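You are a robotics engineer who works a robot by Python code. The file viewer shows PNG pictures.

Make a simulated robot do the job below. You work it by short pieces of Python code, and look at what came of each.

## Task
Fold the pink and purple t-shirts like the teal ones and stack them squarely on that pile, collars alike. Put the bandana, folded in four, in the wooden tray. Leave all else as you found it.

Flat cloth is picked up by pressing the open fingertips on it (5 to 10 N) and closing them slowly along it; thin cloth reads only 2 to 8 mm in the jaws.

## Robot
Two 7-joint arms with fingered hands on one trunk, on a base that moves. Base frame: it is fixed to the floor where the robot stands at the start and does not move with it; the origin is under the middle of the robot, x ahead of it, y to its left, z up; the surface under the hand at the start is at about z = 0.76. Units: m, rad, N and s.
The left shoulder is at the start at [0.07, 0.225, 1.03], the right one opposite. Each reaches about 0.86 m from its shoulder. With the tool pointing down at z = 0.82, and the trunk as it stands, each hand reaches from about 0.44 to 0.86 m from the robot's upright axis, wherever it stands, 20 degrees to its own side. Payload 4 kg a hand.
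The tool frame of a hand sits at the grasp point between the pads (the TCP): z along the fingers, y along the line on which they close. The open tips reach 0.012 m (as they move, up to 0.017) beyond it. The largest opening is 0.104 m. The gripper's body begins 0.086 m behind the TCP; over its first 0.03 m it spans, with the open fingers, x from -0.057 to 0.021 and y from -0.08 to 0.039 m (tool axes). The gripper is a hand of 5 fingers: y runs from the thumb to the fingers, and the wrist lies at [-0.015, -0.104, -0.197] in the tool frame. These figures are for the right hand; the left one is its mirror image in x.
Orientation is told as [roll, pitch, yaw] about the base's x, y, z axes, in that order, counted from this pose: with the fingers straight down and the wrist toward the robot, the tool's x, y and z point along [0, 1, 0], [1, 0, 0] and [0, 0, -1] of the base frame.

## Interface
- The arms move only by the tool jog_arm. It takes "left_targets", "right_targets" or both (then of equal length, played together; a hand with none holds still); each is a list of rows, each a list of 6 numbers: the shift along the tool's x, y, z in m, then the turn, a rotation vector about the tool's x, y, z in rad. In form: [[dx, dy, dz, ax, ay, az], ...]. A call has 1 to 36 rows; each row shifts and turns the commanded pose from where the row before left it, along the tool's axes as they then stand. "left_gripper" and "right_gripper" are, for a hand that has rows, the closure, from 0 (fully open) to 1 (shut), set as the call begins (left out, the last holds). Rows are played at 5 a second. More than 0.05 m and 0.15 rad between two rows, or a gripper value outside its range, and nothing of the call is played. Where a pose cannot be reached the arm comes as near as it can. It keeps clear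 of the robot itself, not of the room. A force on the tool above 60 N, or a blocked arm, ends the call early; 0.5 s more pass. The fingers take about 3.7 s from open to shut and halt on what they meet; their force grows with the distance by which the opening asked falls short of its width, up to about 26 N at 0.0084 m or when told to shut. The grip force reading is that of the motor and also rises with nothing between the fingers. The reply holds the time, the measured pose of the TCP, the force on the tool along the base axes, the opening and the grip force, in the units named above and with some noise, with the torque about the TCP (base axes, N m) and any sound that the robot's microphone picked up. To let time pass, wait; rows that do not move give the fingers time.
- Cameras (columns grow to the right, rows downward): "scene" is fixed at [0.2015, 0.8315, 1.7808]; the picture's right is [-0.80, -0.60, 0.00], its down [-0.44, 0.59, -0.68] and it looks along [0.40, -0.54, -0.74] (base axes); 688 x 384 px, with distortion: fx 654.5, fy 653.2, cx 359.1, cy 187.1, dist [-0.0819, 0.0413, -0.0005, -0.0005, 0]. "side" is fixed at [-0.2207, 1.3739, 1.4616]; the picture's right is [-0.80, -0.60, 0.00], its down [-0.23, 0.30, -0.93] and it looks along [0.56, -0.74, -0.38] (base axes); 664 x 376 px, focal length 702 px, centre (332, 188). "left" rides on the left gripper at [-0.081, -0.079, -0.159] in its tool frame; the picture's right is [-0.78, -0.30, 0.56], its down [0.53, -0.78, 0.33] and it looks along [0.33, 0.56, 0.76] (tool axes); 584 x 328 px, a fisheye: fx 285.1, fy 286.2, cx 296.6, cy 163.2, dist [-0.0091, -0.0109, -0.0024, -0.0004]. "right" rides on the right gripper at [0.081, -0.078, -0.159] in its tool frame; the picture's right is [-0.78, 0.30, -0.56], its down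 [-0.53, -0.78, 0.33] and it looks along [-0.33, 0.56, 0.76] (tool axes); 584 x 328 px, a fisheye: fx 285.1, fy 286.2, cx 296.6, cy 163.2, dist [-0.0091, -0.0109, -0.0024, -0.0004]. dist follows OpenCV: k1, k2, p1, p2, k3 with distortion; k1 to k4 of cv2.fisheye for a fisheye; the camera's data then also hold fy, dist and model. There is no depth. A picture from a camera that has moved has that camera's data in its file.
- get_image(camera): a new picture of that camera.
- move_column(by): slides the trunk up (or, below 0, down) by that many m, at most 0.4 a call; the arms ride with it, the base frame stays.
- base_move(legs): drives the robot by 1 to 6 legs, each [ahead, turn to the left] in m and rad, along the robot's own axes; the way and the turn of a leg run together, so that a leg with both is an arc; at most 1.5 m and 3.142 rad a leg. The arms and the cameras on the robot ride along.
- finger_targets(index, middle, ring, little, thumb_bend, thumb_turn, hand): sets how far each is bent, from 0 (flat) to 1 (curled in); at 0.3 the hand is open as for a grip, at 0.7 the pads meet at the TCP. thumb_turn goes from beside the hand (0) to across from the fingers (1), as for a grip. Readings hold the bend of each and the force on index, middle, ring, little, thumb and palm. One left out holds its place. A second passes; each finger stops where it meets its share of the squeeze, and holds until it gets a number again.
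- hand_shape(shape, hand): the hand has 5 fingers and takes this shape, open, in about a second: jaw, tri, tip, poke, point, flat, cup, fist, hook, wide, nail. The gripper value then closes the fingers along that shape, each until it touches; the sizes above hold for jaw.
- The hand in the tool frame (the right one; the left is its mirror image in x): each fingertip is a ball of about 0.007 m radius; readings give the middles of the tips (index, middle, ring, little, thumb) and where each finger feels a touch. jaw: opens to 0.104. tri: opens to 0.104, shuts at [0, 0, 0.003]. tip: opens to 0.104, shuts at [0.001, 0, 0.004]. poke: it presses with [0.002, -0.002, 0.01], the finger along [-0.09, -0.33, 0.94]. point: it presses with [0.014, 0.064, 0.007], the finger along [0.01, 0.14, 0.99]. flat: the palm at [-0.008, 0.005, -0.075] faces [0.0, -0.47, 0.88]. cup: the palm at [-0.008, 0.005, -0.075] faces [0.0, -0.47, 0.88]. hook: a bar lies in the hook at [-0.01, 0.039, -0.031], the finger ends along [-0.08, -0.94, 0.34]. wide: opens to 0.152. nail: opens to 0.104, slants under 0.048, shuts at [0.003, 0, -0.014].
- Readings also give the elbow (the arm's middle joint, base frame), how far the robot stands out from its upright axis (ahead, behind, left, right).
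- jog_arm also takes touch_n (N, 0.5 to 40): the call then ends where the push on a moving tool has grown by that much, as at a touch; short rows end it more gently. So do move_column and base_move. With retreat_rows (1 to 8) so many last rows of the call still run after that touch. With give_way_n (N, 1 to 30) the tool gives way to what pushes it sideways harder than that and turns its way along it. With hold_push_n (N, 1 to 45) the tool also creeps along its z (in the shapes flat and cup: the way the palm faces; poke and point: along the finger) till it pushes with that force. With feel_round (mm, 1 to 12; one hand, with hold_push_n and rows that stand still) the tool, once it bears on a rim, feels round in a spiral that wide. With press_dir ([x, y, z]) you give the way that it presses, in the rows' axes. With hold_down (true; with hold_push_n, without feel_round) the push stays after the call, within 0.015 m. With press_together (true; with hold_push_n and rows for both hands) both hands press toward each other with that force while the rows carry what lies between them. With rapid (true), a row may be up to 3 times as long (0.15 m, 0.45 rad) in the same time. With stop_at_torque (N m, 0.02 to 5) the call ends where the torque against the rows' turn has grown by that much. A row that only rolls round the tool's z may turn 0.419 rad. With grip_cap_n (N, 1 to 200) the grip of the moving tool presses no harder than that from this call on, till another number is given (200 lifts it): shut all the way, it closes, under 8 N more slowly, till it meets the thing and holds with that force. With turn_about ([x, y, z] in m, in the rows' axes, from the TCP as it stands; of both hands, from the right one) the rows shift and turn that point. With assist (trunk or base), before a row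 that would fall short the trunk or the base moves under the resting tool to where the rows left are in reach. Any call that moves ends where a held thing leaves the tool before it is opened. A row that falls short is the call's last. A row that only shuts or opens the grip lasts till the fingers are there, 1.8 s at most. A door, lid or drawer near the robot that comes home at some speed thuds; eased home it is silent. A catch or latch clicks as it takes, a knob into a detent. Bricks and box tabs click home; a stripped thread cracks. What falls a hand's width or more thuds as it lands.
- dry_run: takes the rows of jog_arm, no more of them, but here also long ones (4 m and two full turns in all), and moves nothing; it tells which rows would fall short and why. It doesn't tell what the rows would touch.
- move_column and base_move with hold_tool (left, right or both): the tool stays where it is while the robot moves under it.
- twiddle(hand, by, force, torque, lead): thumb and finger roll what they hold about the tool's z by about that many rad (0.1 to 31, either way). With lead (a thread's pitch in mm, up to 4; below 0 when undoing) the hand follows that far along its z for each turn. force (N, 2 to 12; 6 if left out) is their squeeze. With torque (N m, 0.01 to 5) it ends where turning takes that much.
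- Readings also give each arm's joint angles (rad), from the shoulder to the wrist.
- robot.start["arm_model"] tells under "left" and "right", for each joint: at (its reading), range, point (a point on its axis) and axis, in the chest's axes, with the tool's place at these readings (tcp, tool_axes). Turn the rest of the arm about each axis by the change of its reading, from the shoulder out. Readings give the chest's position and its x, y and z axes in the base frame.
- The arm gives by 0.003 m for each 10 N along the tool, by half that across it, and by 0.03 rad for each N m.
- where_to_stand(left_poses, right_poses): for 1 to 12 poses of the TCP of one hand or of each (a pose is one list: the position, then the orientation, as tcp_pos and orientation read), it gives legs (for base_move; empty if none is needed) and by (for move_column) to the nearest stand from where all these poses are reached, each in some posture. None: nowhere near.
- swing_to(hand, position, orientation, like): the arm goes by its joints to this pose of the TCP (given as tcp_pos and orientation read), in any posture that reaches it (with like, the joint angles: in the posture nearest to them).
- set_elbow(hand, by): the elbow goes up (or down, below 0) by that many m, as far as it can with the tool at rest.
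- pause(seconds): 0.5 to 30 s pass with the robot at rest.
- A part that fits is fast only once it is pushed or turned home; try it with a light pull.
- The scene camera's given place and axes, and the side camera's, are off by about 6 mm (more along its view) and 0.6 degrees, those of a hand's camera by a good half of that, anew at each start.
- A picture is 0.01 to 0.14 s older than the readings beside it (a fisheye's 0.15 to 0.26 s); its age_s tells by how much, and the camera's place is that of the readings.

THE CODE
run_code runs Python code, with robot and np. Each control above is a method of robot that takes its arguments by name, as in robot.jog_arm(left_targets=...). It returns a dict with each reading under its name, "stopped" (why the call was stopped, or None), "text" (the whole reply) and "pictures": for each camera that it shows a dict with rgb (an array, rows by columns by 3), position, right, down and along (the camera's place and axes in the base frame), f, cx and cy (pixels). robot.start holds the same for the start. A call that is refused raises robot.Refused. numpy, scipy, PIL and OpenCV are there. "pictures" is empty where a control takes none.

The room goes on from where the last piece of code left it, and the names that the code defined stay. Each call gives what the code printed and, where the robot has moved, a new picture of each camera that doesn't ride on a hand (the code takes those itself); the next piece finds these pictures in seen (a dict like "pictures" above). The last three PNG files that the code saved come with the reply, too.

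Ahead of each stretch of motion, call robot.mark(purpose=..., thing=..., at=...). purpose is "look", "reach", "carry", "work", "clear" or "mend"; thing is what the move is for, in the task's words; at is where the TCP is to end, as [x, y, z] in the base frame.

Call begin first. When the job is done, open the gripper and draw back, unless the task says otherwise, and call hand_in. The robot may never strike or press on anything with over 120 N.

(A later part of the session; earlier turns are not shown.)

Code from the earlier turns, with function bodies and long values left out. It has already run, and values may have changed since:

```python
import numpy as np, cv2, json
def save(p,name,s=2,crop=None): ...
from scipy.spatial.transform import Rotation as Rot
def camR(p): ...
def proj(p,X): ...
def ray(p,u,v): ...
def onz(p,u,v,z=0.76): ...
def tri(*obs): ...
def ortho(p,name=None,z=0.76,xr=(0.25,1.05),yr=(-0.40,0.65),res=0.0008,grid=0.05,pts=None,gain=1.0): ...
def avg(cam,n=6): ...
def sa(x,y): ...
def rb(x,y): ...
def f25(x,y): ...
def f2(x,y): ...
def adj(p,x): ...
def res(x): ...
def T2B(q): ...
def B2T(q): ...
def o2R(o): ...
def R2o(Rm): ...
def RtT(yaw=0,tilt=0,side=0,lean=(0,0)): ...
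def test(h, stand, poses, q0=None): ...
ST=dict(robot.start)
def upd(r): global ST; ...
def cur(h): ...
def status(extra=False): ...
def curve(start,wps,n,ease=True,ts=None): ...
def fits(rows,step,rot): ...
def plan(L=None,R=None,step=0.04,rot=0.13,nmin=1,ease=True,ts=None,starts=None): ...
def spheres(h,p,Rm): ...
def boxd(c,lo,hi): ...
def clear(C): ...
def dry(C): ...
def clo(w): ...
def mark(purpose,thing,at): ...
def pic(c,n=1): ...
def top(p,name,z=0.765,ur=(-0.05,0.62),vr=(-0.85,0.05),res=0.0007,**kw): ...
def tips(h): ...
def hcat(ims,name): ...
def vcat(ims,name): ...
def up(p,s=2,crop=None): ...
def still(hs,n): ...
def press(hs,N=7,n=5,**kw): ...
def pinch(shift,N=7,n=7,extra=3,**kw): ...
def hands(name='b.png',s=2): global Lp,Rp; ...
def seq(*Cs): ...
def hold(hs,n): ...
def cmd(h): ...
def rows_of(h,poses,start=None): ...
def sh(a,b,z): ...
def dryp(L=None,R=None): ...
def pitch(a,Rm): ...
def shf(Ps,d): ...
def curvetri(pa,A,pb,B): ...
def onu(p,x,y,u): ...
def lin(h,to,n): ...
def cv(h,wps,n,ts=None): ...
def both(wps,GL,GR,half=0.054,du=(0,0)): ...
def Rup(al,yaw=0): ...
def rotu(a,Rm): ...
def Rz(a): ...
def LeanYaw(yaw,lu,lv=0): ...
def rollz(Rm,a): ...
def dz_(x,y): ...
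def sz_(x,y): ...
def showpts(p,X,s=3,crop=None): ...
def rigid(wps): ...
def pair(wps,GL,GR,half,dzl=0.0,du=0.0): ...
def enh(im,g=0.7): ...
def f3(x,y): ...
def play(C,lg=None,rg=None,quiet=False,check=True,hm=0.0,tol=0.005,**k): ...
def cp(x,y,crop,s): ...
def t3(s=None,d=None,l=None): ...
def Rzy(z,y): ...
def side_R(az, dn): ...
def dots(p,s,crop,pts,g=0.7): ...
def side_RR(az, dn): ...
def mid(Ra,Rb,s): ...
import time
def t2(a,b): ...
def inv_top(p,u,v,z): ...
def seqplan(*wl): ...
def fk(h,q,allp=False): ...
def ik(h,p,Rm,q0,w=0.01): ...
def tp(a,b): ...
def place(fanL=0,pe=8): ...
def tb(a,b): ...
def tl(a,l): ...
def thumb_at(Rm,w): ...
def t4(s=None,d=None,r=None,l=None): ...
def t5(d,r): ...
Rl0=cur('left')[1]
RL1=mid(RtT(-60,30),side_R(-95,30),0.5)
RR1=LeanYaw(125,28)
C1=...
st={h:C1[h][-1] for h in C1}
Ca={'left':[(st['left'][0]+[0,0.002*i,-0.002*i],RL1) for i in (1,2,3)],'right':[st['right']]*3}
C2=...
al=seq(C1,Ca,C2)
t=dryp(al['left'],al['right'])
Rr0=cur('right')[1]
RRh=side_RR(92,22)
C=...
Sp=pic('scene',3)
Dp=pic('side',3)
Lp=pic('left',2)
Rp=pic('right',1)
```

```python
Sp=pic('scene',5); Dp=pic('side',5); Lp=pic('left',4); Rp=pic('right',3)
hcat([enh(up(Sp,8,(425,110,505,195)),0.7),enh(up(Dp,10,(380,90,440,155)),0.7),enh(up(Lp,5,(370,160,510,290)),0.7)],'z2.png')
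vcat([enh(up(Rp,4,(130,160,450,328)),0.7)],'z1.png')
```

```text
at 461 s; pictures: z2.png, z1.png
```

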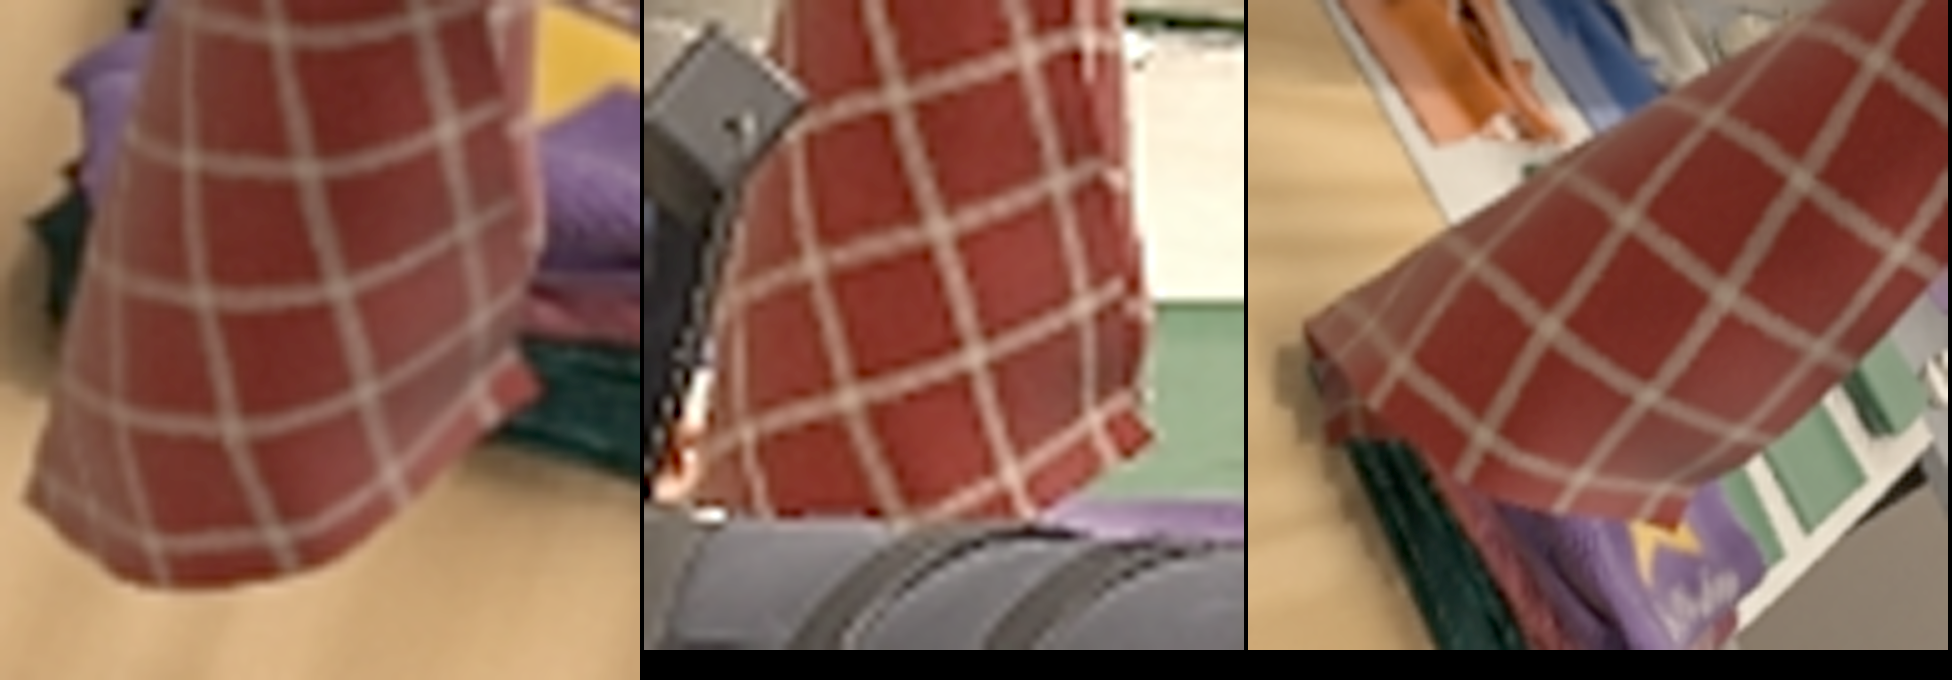

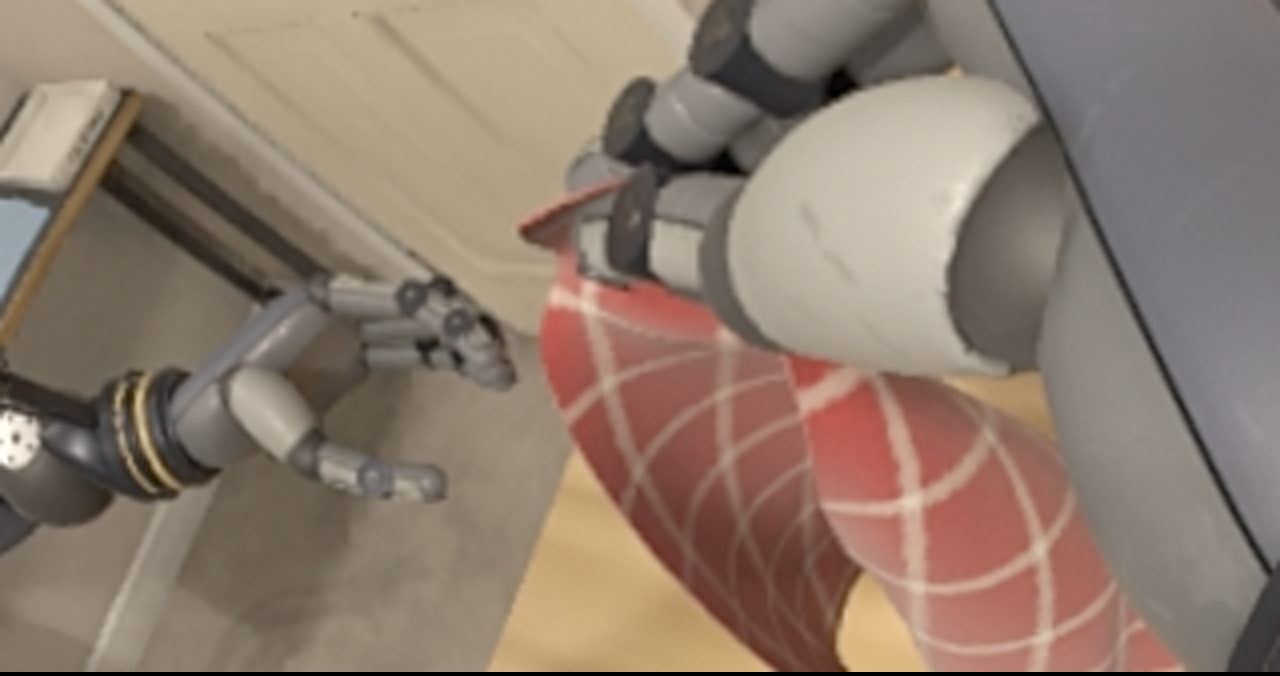

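```python
def t6(s,d,l):
    o=[(Sp,)+cp(*s,(425,110),8),(Dp,)+cp(d[0]-644,d[1],(380,90),10)]
    if l: o.append((Lp,)+cp(l[0]-1248,l[1],(370,160),5))
    return tri(*o)
print('F',t6((542,392),(1155,440),(1678,528)))
print('c11',t6((488,395),(1098,420),(1652,497)))
print('c12',t6((390,478),(1012,475),(1578,480)))
print('c21',t6((488,320),(1082,303),(1722,425)))
print('c22',t6((362,385),(975,355),(1648,402)))
print('c23',t6((230,432),(852,400),(1548,327)))
print('e2',t6((520,298),(1123,283),(1762,442)))
print('c31',t6((470,232),(1062,182),(1812,345)))
```

```text
F (array([ 0.092 , -0.3803,  0.9894]), [0.0014, 0.0016, 0.0016])
c11 (array([ 0.1024, -0.3693,  0.9943]), [0.0021, 0.0029, 0.0039])
c12 (array([ 0.1155, -0.3437,  0.9892]), [0.0011, 0.0015, 0.0024])
c21 (array([ 0.1064, -0.364 ,  1.0214]), [0.0029, 0.0031, 0.004])
c22 (array([ 0.1236, -0.3416,  1.0156]), [0.0014, 0.0022, 0.0034])
c23 (array([ 0.1478, -0.3275,  1.0076]), [0.0005, 0.0012, 0.0016])
e2 (array([ 0.0991, -0.3683,  1.0261]), [0.0009, 0.0025, 0.0029])
c31 (array([ 0.1111, -0.3578,  1.0509]), [0.0011, 0.0019, 0.002])
at 461 s; pictures: none, as the robot has not moved
```

```python
def track(h,path,dx=0.0,q=None):
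    q=np.array(ST[h+'_joint angles']) if q is None else q; out=[]
    for p,Rm in path:
        q=ik(h,np.array(p)+[dx,0,0],Rm,q,w=0.003); a,b=fk(h,q); out.append((q.copy(),np.linalg.norm(a-np.array(p)-[dx,0,0]),np.degrees(Rot.from_matrix(b.T@Rm).magnitude())))
    return out
for az,dn in ((45,35),(30,40),(20,45)):
    C=plan(R=[((0.22,-0.40,1.19),side_RR((92+az)/2,dn)),((0.28,-0.39,1.18),side_RR(az,dn))],L=[((0.20,-0.16,1.03),side_R(-85,45)),((0.21,-0.22,1.02),side_R(az-100,30))])
    print(az,dn,len(C['left']),dryp(C['left'],C['right'])[:300]); print('  R',track('right',C['right'])[-1][0].round(2),'L',track('left',C['left'])[-1][0].round(2))
```

```text
45 35 10 every row is in reach
  R [ 1.43  0.62 -1.13  2.18  0.58 -1.69  2.4 ] L [ 0.74  0.94 -1.08  2.43  0.07 -1.22  2.41]
30 40 12 every row is in reach
  R [ 1.55  0.46 -1.23  2.07  0.62 -1.99  2.57] L [ 0.79  1.1  -1.08  2.35  0.3  -0.79  2.23]
20 45 14 every row is in reach
  R [ 1.82  0.38 -1.49  1.94  0.91 -2.01  2.82] L [ 0.87  1.15 -1.13  2.26  0.56 -0.55  1.98]
at 461 s; pictures: scene, side
```

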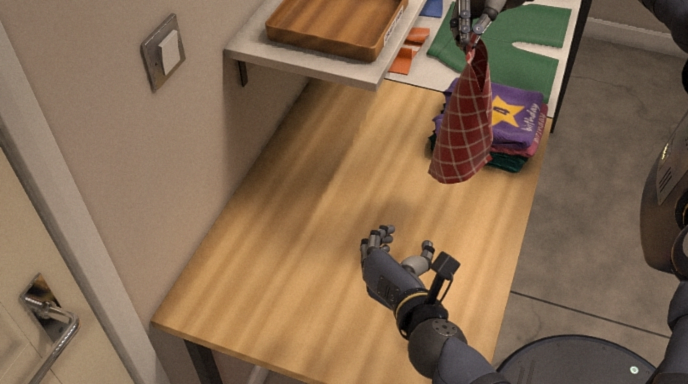

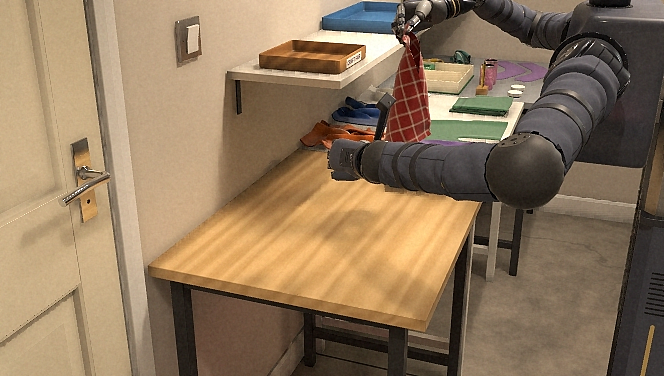

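```python
mark('reach','bandana second corner',(0.10,-0.20,1.02))
upd(robot.base_move(legs=[[-0.135,0.0]]))
C=plan(R=[((0.10,-0.40,1.195),side_RR(62,38)),((0.165,-0.39,1.18),side_RR(32,40))],L=[((0.07,-0.15,1.03),side_R(-85,42)),((0.10,-0.19,1.02),side_R(-70,28))],nmin=13)
print(clear(C)); play(C); status(True); time.sleep(2.5)
Sp=pic('scene',4); Dp=pic('side',4); Lp=pic('left',3)
vcat([enh(up(Lp,3,(130,40,584,328))),np.hstack([enh(up(Sp,4,(380,0,560,230))),enh(up(Dp,5,(340,10,480,194)))])],'z1.png')
```

```text
{'left': {'shelf': np.float64(0.279), 'wall': np.float64(0.438), 'table': np.float64(0.223)}, 'right': {'shelf': np.float64(0.155), 'wall': np.float64(0.411), 'table': np.float64(0.402)}, 'hands': np.float64(0.218)}
t 465.9 stopped None base [-0.415 -0.322] hd 0.4 chest z 1.2004
  left [ 0.1017 -0.1898  1.0192] rpy [-62.   0.  20.] F [ 1.1 -2.1  1.9] open 0.0429 grip 0.0 ff [0.0, 0.1, 0.0, 0.0, 0.1, 0.0] elb [-0.23  0.2   1.13]
  right [ 0.1665 -0.3899  1.1784] rpy [ 50.   0. -58.] F [ 1.5 -0.6  3. ] open 0.0 grip 26.1 ff [0.1, 0.0, 0.0, 0.1, 0.0, 0.0] elb [-0.04 -0.68  1.2 ]
t 465.9 stopped None base [-0.415 -0.322] hd 0.4 chest z 1.2004
  left [ 0.1017 -0.1898  1.0192] rpy [-62.   0.  20.] F [ 1.1 -2.1  1.9] open 0.0429 grip 0.0 ff [0.0, 0.1, 0.0, 0.0, 0.1, 0.0] elb [-0.23  0.2   1.13]
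     q [0.997, 1.197, -1.306, 2.258, 0.253, -0.592, 2.375] tips [[-0.006, 0.0292, 0.0045], [0.0113, 0.0301, 0.0045], [0.0287, 0.0299, 0.0002], [0.0425, 0.0316, -0.0118], [0.0002, -0.03, 0.0028]]
  right [ 0.1665 -0.3899  1.1784] rpy [ 50.   0. -58.] F [ 1.5 -0.6  3. ] open 0.0 grip 26.1 ff [0.1, 0.0, 0.0, 0.1, 0.0, 0.0] elb [-0.04 -0.68  1.2 ]
     q [1.531, 0.471, -1.215, 2.028, 0.6, -1.916, 2.503] tips [[0.0063, 0.0062, 0.0051], [-0.0113, 0.001, 0.0053], [-0.0263, -0.0008, 0.001], [-0.0427, 0.001, -0.0122], [0.0008, -0.0015, 0.0044]]
at 469 s; pictures: scene, side, z1.png
```

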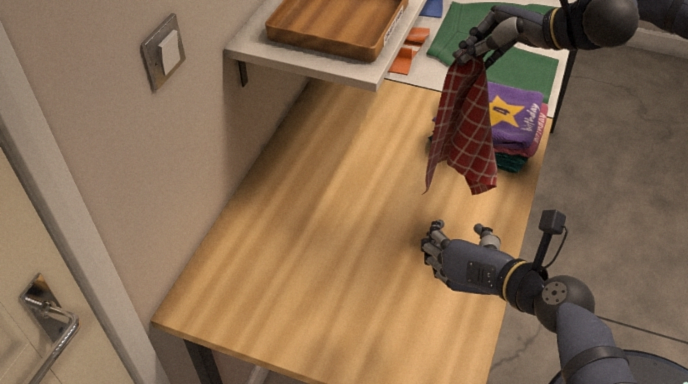

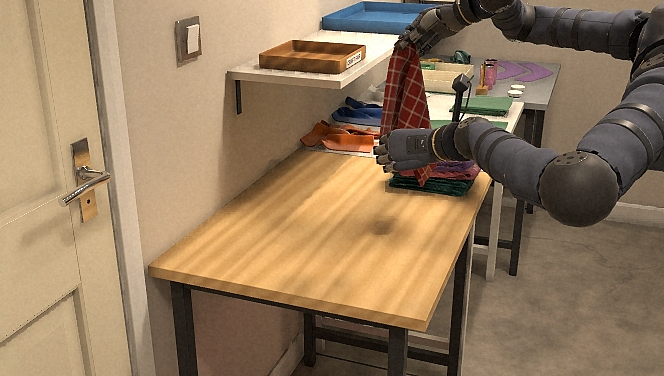

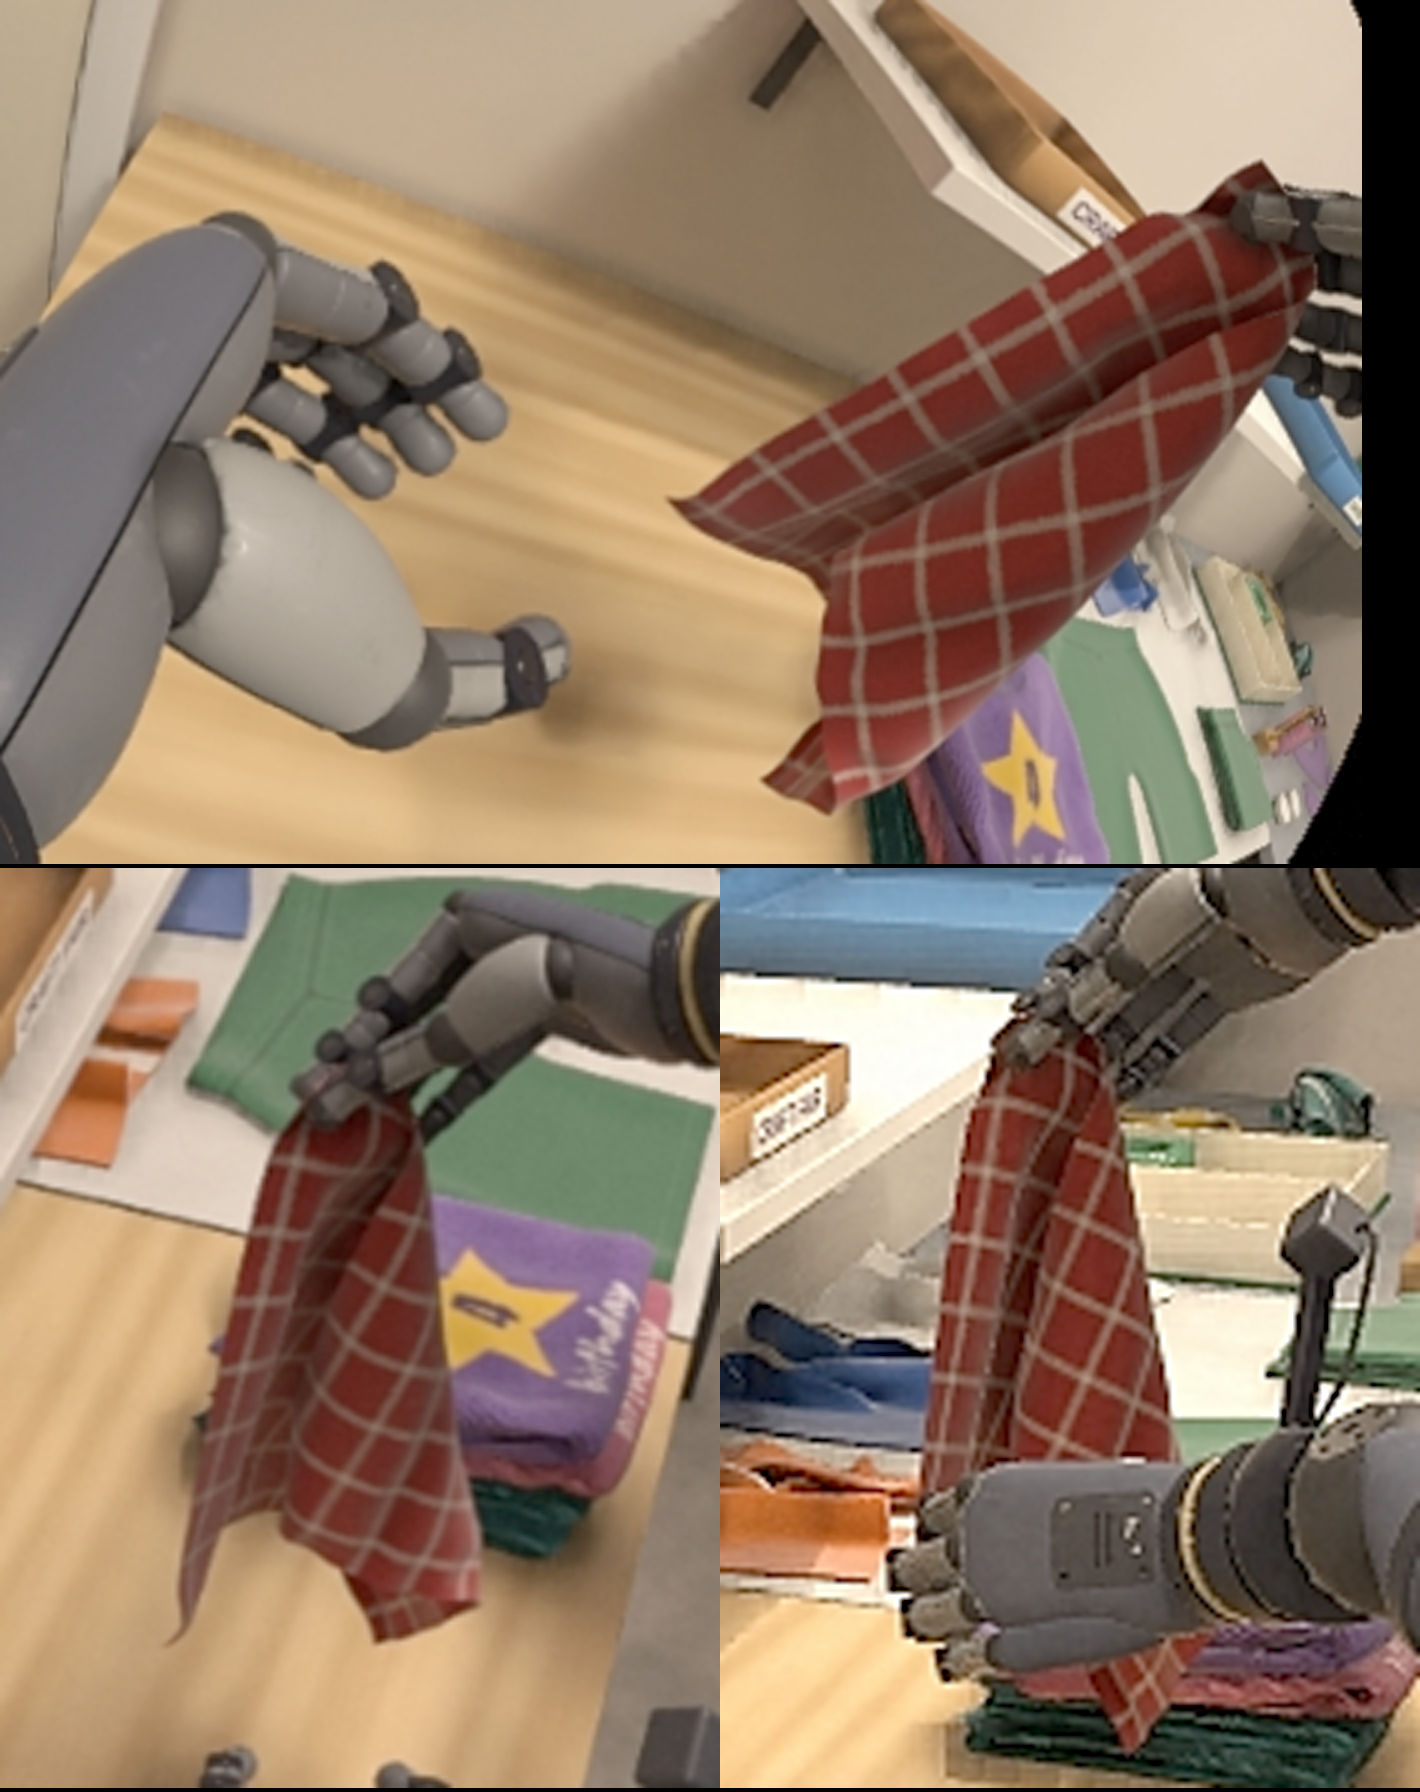

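```python
def t7(s,l): return tri((Sp,)+cp(s[0],s[1]-868,(380,0),4),(Lp,)+cp(*l,(130,40),3))
print('F',t7((166,1645),(666,498)))
print('E?',t7((281,1535),(827,598)))
print('O',t7((376,1642),(762,780)))
print('edge',t7((205,1420),(818,415)),t7((222,1345),(890,372)), t7((182,1580),(725,472)))
print('bot',t7((218,1525),(800,570)))
Lp1=Lp; hcat([enh(up(Sp,10,(410,120,480,205)),0.7),enh(up(Lp,8,(340,150,440,256)),0.7)],'z2.png')
```

```text
F (array([ 0.1896, -0.2952,  0.9475]), [0.0018, 0.0018])
E? (array([ 0.1618, -0.379 ,  0.9447]), [0.0018, 0.0018])
O (array([ 0.1154, -0.4203,  0.8451]), [0.0038, 0.0038])
edge (array([ 0.1987, -0.3423,  1.0151]), [0.0177, 0.0177]) (array([ 0.2007, -0.3577,  1.044 ]), [0.0185, 0.0185]) (array([ 0.189 , -0.308 ,  0.9729]), [0.0037, 0.0037])
bot (array([ 0.1947, -0.3966,  0.9195]), [0.0041, 0.0041])
at 469 s; pictures: z2.png
```

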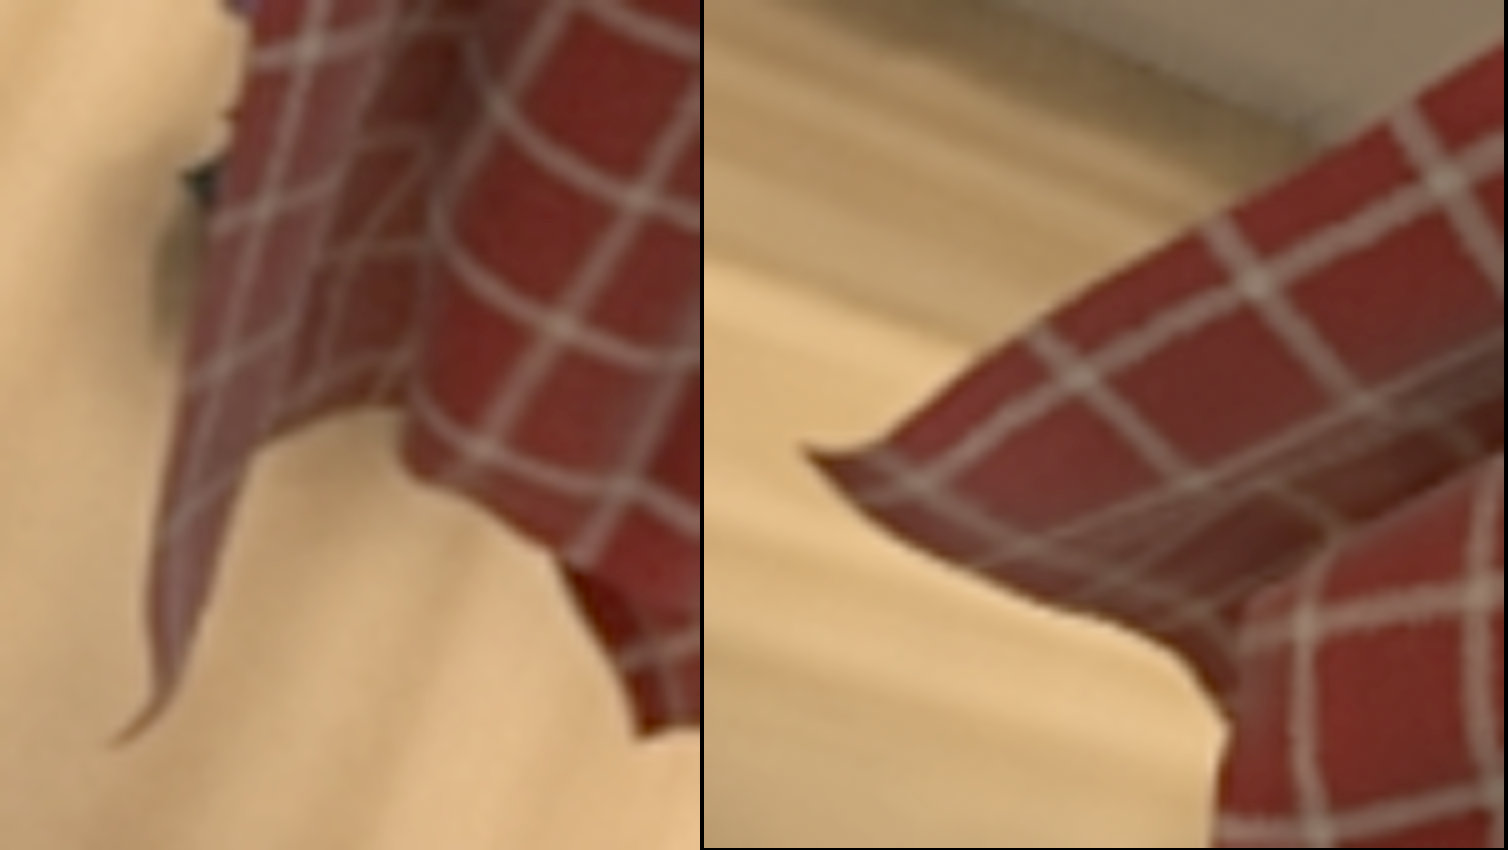

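```python
def t8(s,l): return tri((Sp,)+cp(*s,(410,120),10),(Lp,)+cp(l[0]-704,l[1],(340,150),8))
c1=t8((175,660),(925,490)); c2=t8((185,510),(1080,378)); c3=t8((232,470),(1030,548)); print(c1,c2,c3,t8((112,746),(803,447)))
G=np.array([0.187,-0.321,0.966]); Rg=side_R(-80,22)
mark('reach','bandana second corner',G)
C=plan(L=[(G-0.075*Rg[:,2]+[-0.005,0,0.005],Rg),(G-0.04*Rg[:,2],Rg)],nmin=7); print(clear({**C,'right':[cur('right')]*len(C['left'])}))
play(C,quiet=True); time.sleep(0.4)
Lp=pic('left',3); Sp=pic('scene',3)
P=[G,(0.19,-0.295,0.9475)]
hcat([dots(Lp,5,(230,120,440,300),P),dots(Sp,9,(400,120,490,220),P)],'z1.png')
```

```text
(array([ 0.1852, -0.3146,  0.951 ]), [0.0015, 0.0015]) (array([ 0.1881, -0.3223,  0.9799]), [0.0014, 0.0014]) (array([ 0.1883, -0.3513,  0.9478]), [0.0115, 0.0115]) (array([ 0.1902, -0.2955,  0.947 ]), [0.0013, 0.0013])
{'left': {'shelf': np.float64(0.162), 'wall': np.float64(0.348), 'table': np.float64(0.189)}, 'right': {'shelf': np.float64(0.152), 'wall': np.float64(0.409), 'table': np.float64(0.401)}, 'hands': np.float64(0.17)}
at 471 s; pictures: scene, side, z1.png
```

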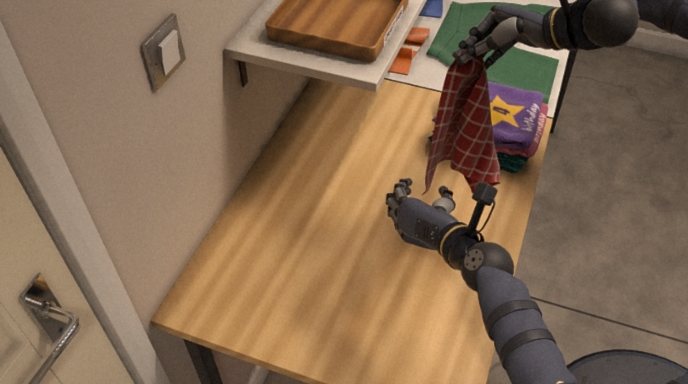

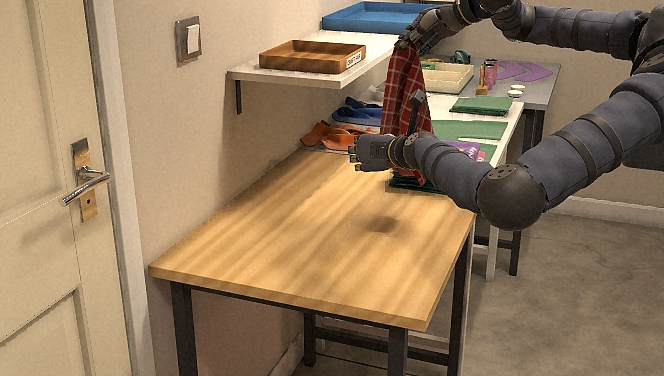

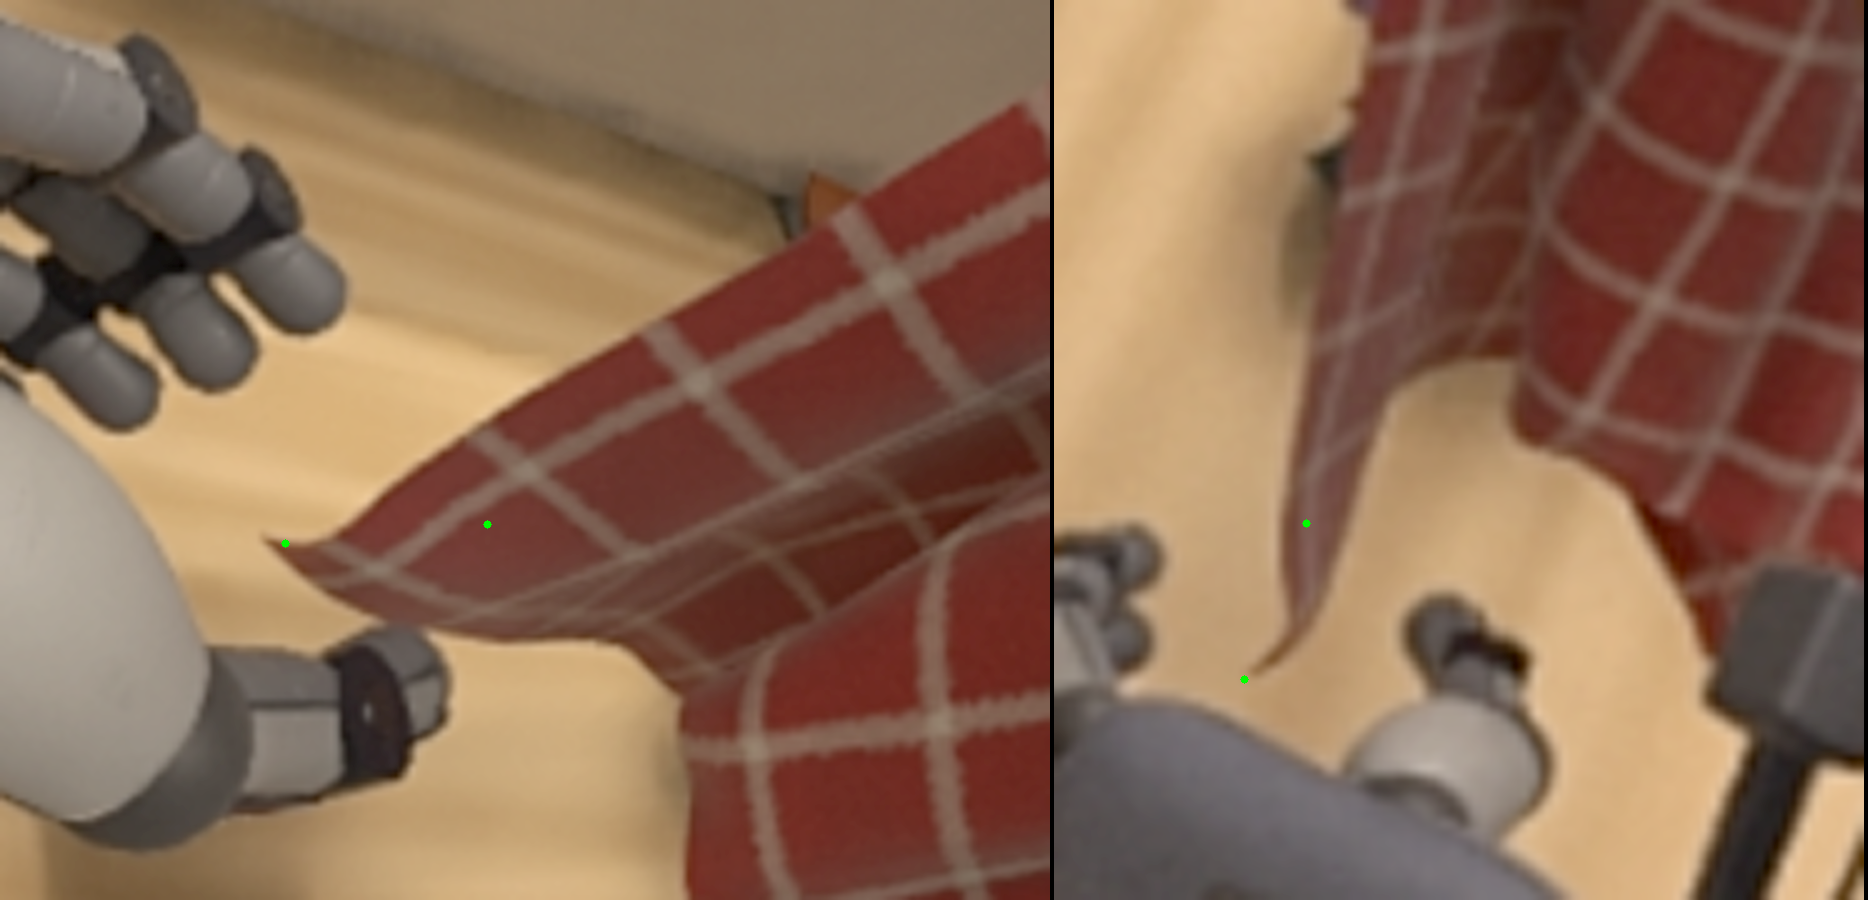

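```python
G=np.array([0.187,-0.320,0.963])
play(plan(L=[(G,Rg)],nmin=4),quiet=True)
play(hold(['left'],9),lg=1.0,check=False); status(True)
Lp=pic('left',2); hcat([enh(up(Lp,4,(180,60,584,328)))],'z1.png'); print(np.linalg.norm(cur('left')[0]-cur('right')[0]))
```

```text
t 476.4 stopped None base [-0.415 -0.322] hd 0.4 chest z 1.2008
  left [ 0.1863 -0.3192  0.9632] rpy [-68.   0.  10.] F [ 1.  -2.5  2.7] open 0.0 grip 26.3 ff [0.0, 0.0, 0.0, 0.0, 0.1, 0.1] elb [-0.13  0.1   1.05]
  right [ 0.1665 -0.3899  1.1784] rpy [ 50.   0. -58.] F [ 1.9 -1.2  3.1] open 0.0 grip 26.0 ff [0.0, 0.1, 0.1, 0.0, 0.0, 0.0] elb [-0.04 -0.68  1.2 ]
t 476.4 stopped None base [-0.415 -0.322] hd 0.4 chest z 1.2008
  left [ 0.1863 -0.3192  0.9632] rpy [-68.   0.  10.] F [ 1.  -2.5  2.7] open 0.0 grip 26.3 ff [0.0, 0.0, 0.0, 0.0, 0.1, 0.1] elb [-0.13  0.1   1.05]
     q [0.958, 0.702, -1.312, 1.756, 0.232, -0.372, 2.248] tips [[-0.007, 0.005, 0.0044], [0.0128, -0.0013, 0.0028], [0.0279, -0.0001, 0.0008], [0.0431, 0.0023, -0.0119], [0.0002, -0.0027, 0.0037]]
  right [ 0.1665 -0.3899  1.1784] rpy [ 50.   0. -58.] F [ 1.9 -1.2  3.1] open 0.0 grip 26.0 ff [0.0, 0.1, 0.1, 0.0, 0.0, 0.0] elb [-0.04 -0.68  1.2 ]
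     q [1.531, 0.471, -1.215, 2.03, 0.6, -1.915, 2.503] tips [[0.0063, 0.0062, 0.0051], [-0.0113, 0.001, 0.0053], [-0.0263, -0.0008, 0.001], [-0.0427, 0.001, -0.0122], [0.0008, -0.0015, 0.0044]]
0.2273734593130869
at 476 s; pictures: scene, side, z1.png
```

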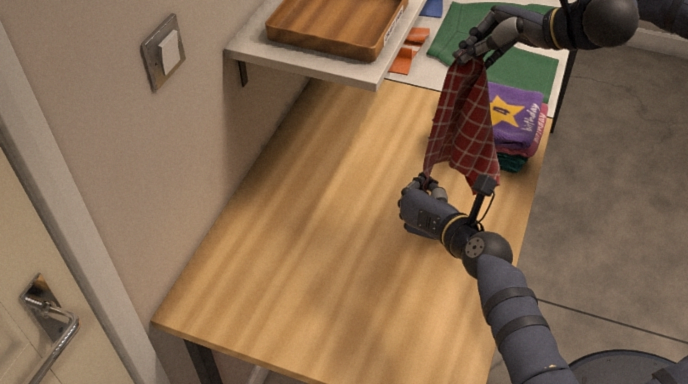

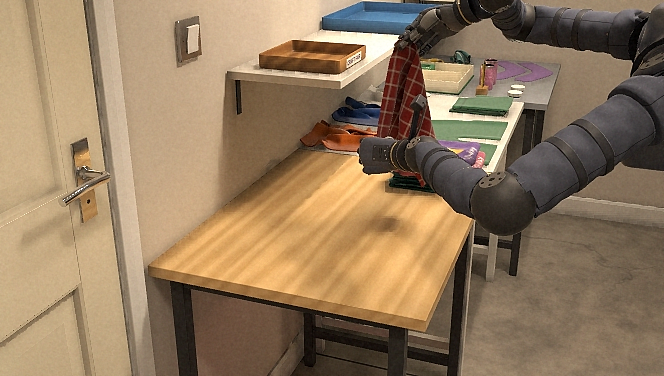

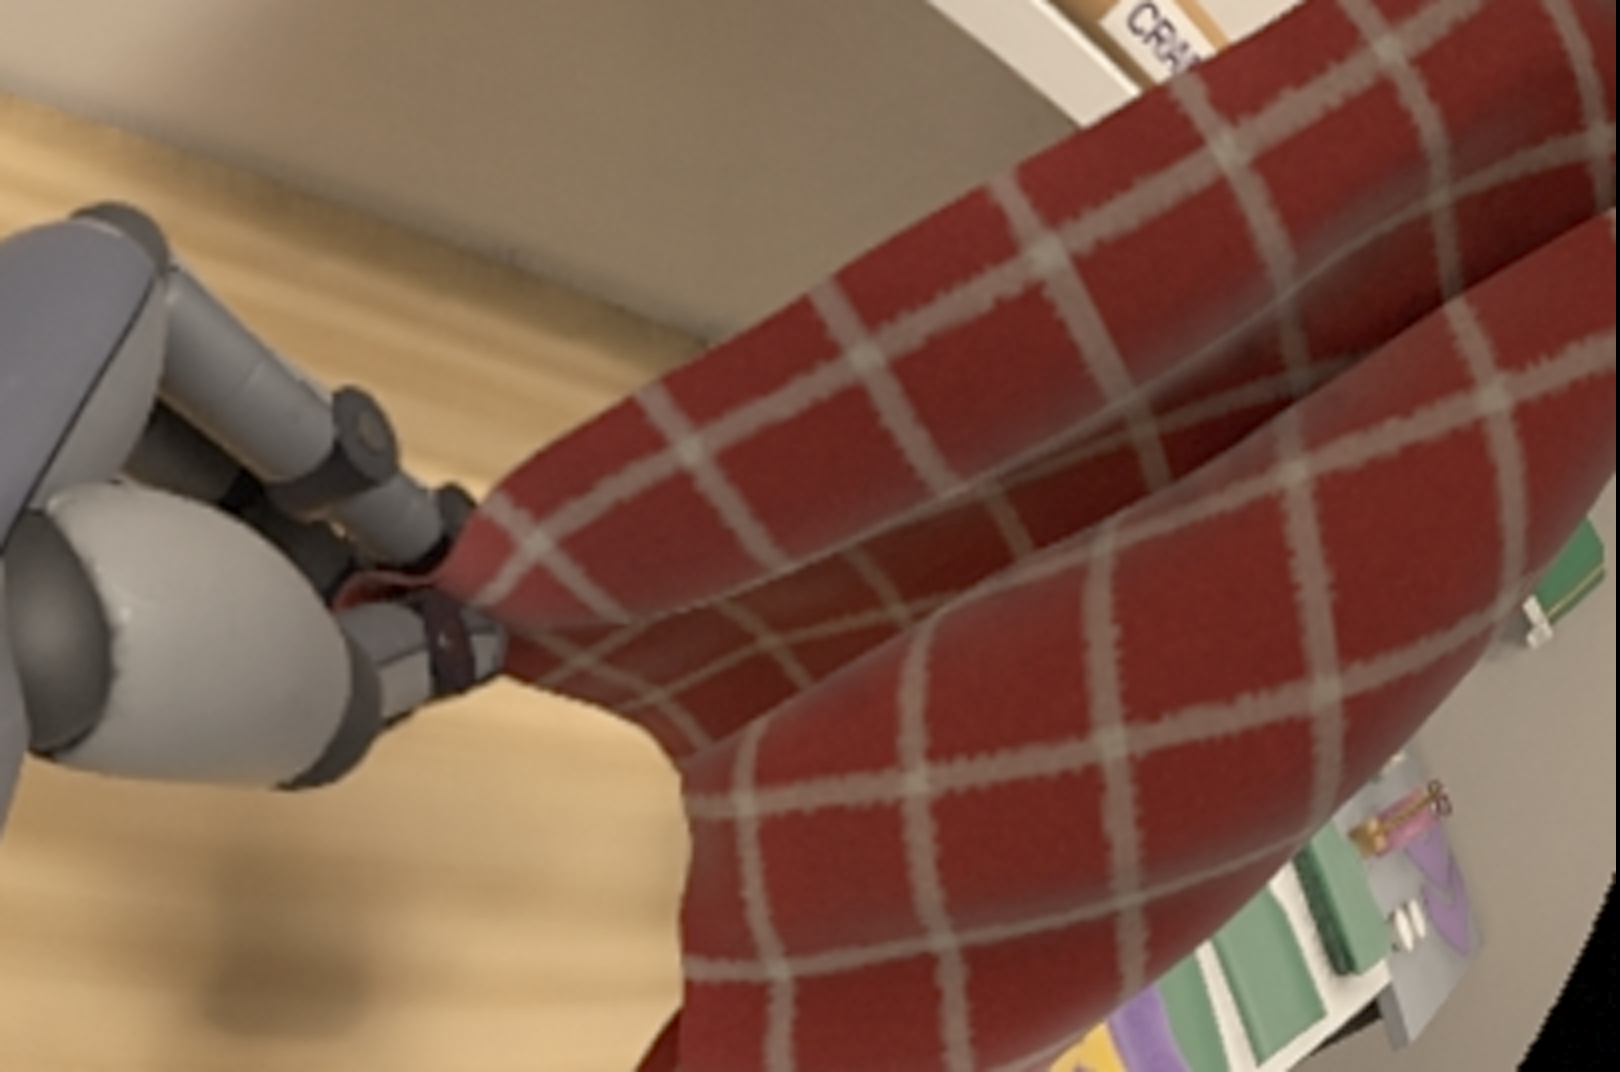

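```python
status()
```

```text
t 476.4 stopped None base [-0.415 -0.322] hd 0.4 chest z 1.2008
  left [ 0.1863 -0.3192  0.9632] rpy [-68.   0.  10.] F [ 1.  -2.5  2.7] open 0.0 grip 26.3 ff [0.0, 0.0, 0.0, 0.0, 0.1, 0.1] elb [-0.13  0.1   1.05]
  right [ 0.1665 -0.3899  1.1784] rpy [ 50.   0. -58.] F [ 1.9 -1.2  3.1] open 0.0 grip 26.0 ff [0.0, 0.1, 0.1, 0.0, 0.0, 0.0] elb [-0.04 -0.68  1.2 ]
at 476 s; pictures: none, as the robot has not moved
```

```python
S=pic('scene',3); D=pic('side',3)
vcat([up(S,2),up(D,2)],'a.png'); hands()
print(tips('left'),tips('right'))
```

```text
[[ 0.19237043 -0.32491752  0.9680432 ]
 [ 0.18463027 -0.31723983  0.95028276]
 [ 0.18451728 -0.30963679  0.93703018]
 [ 0.18386868 -0.29201701  0.92769141]
 [ 0.18420889 -0.3229506   0.96162911]] [[ 0.17657559 -0.39086856  1.17988768]
 [ 0.16428471 -0.39239833  1.16634389]
 [ 0.15233533 -0.39776225  1.15767379]
 [ 0.1358087  -0.4103009   1.15366222]
 [ 0.16900058 -0.38652268  1.17617788]]
at 476 s; pictures: a.png, b.png
```

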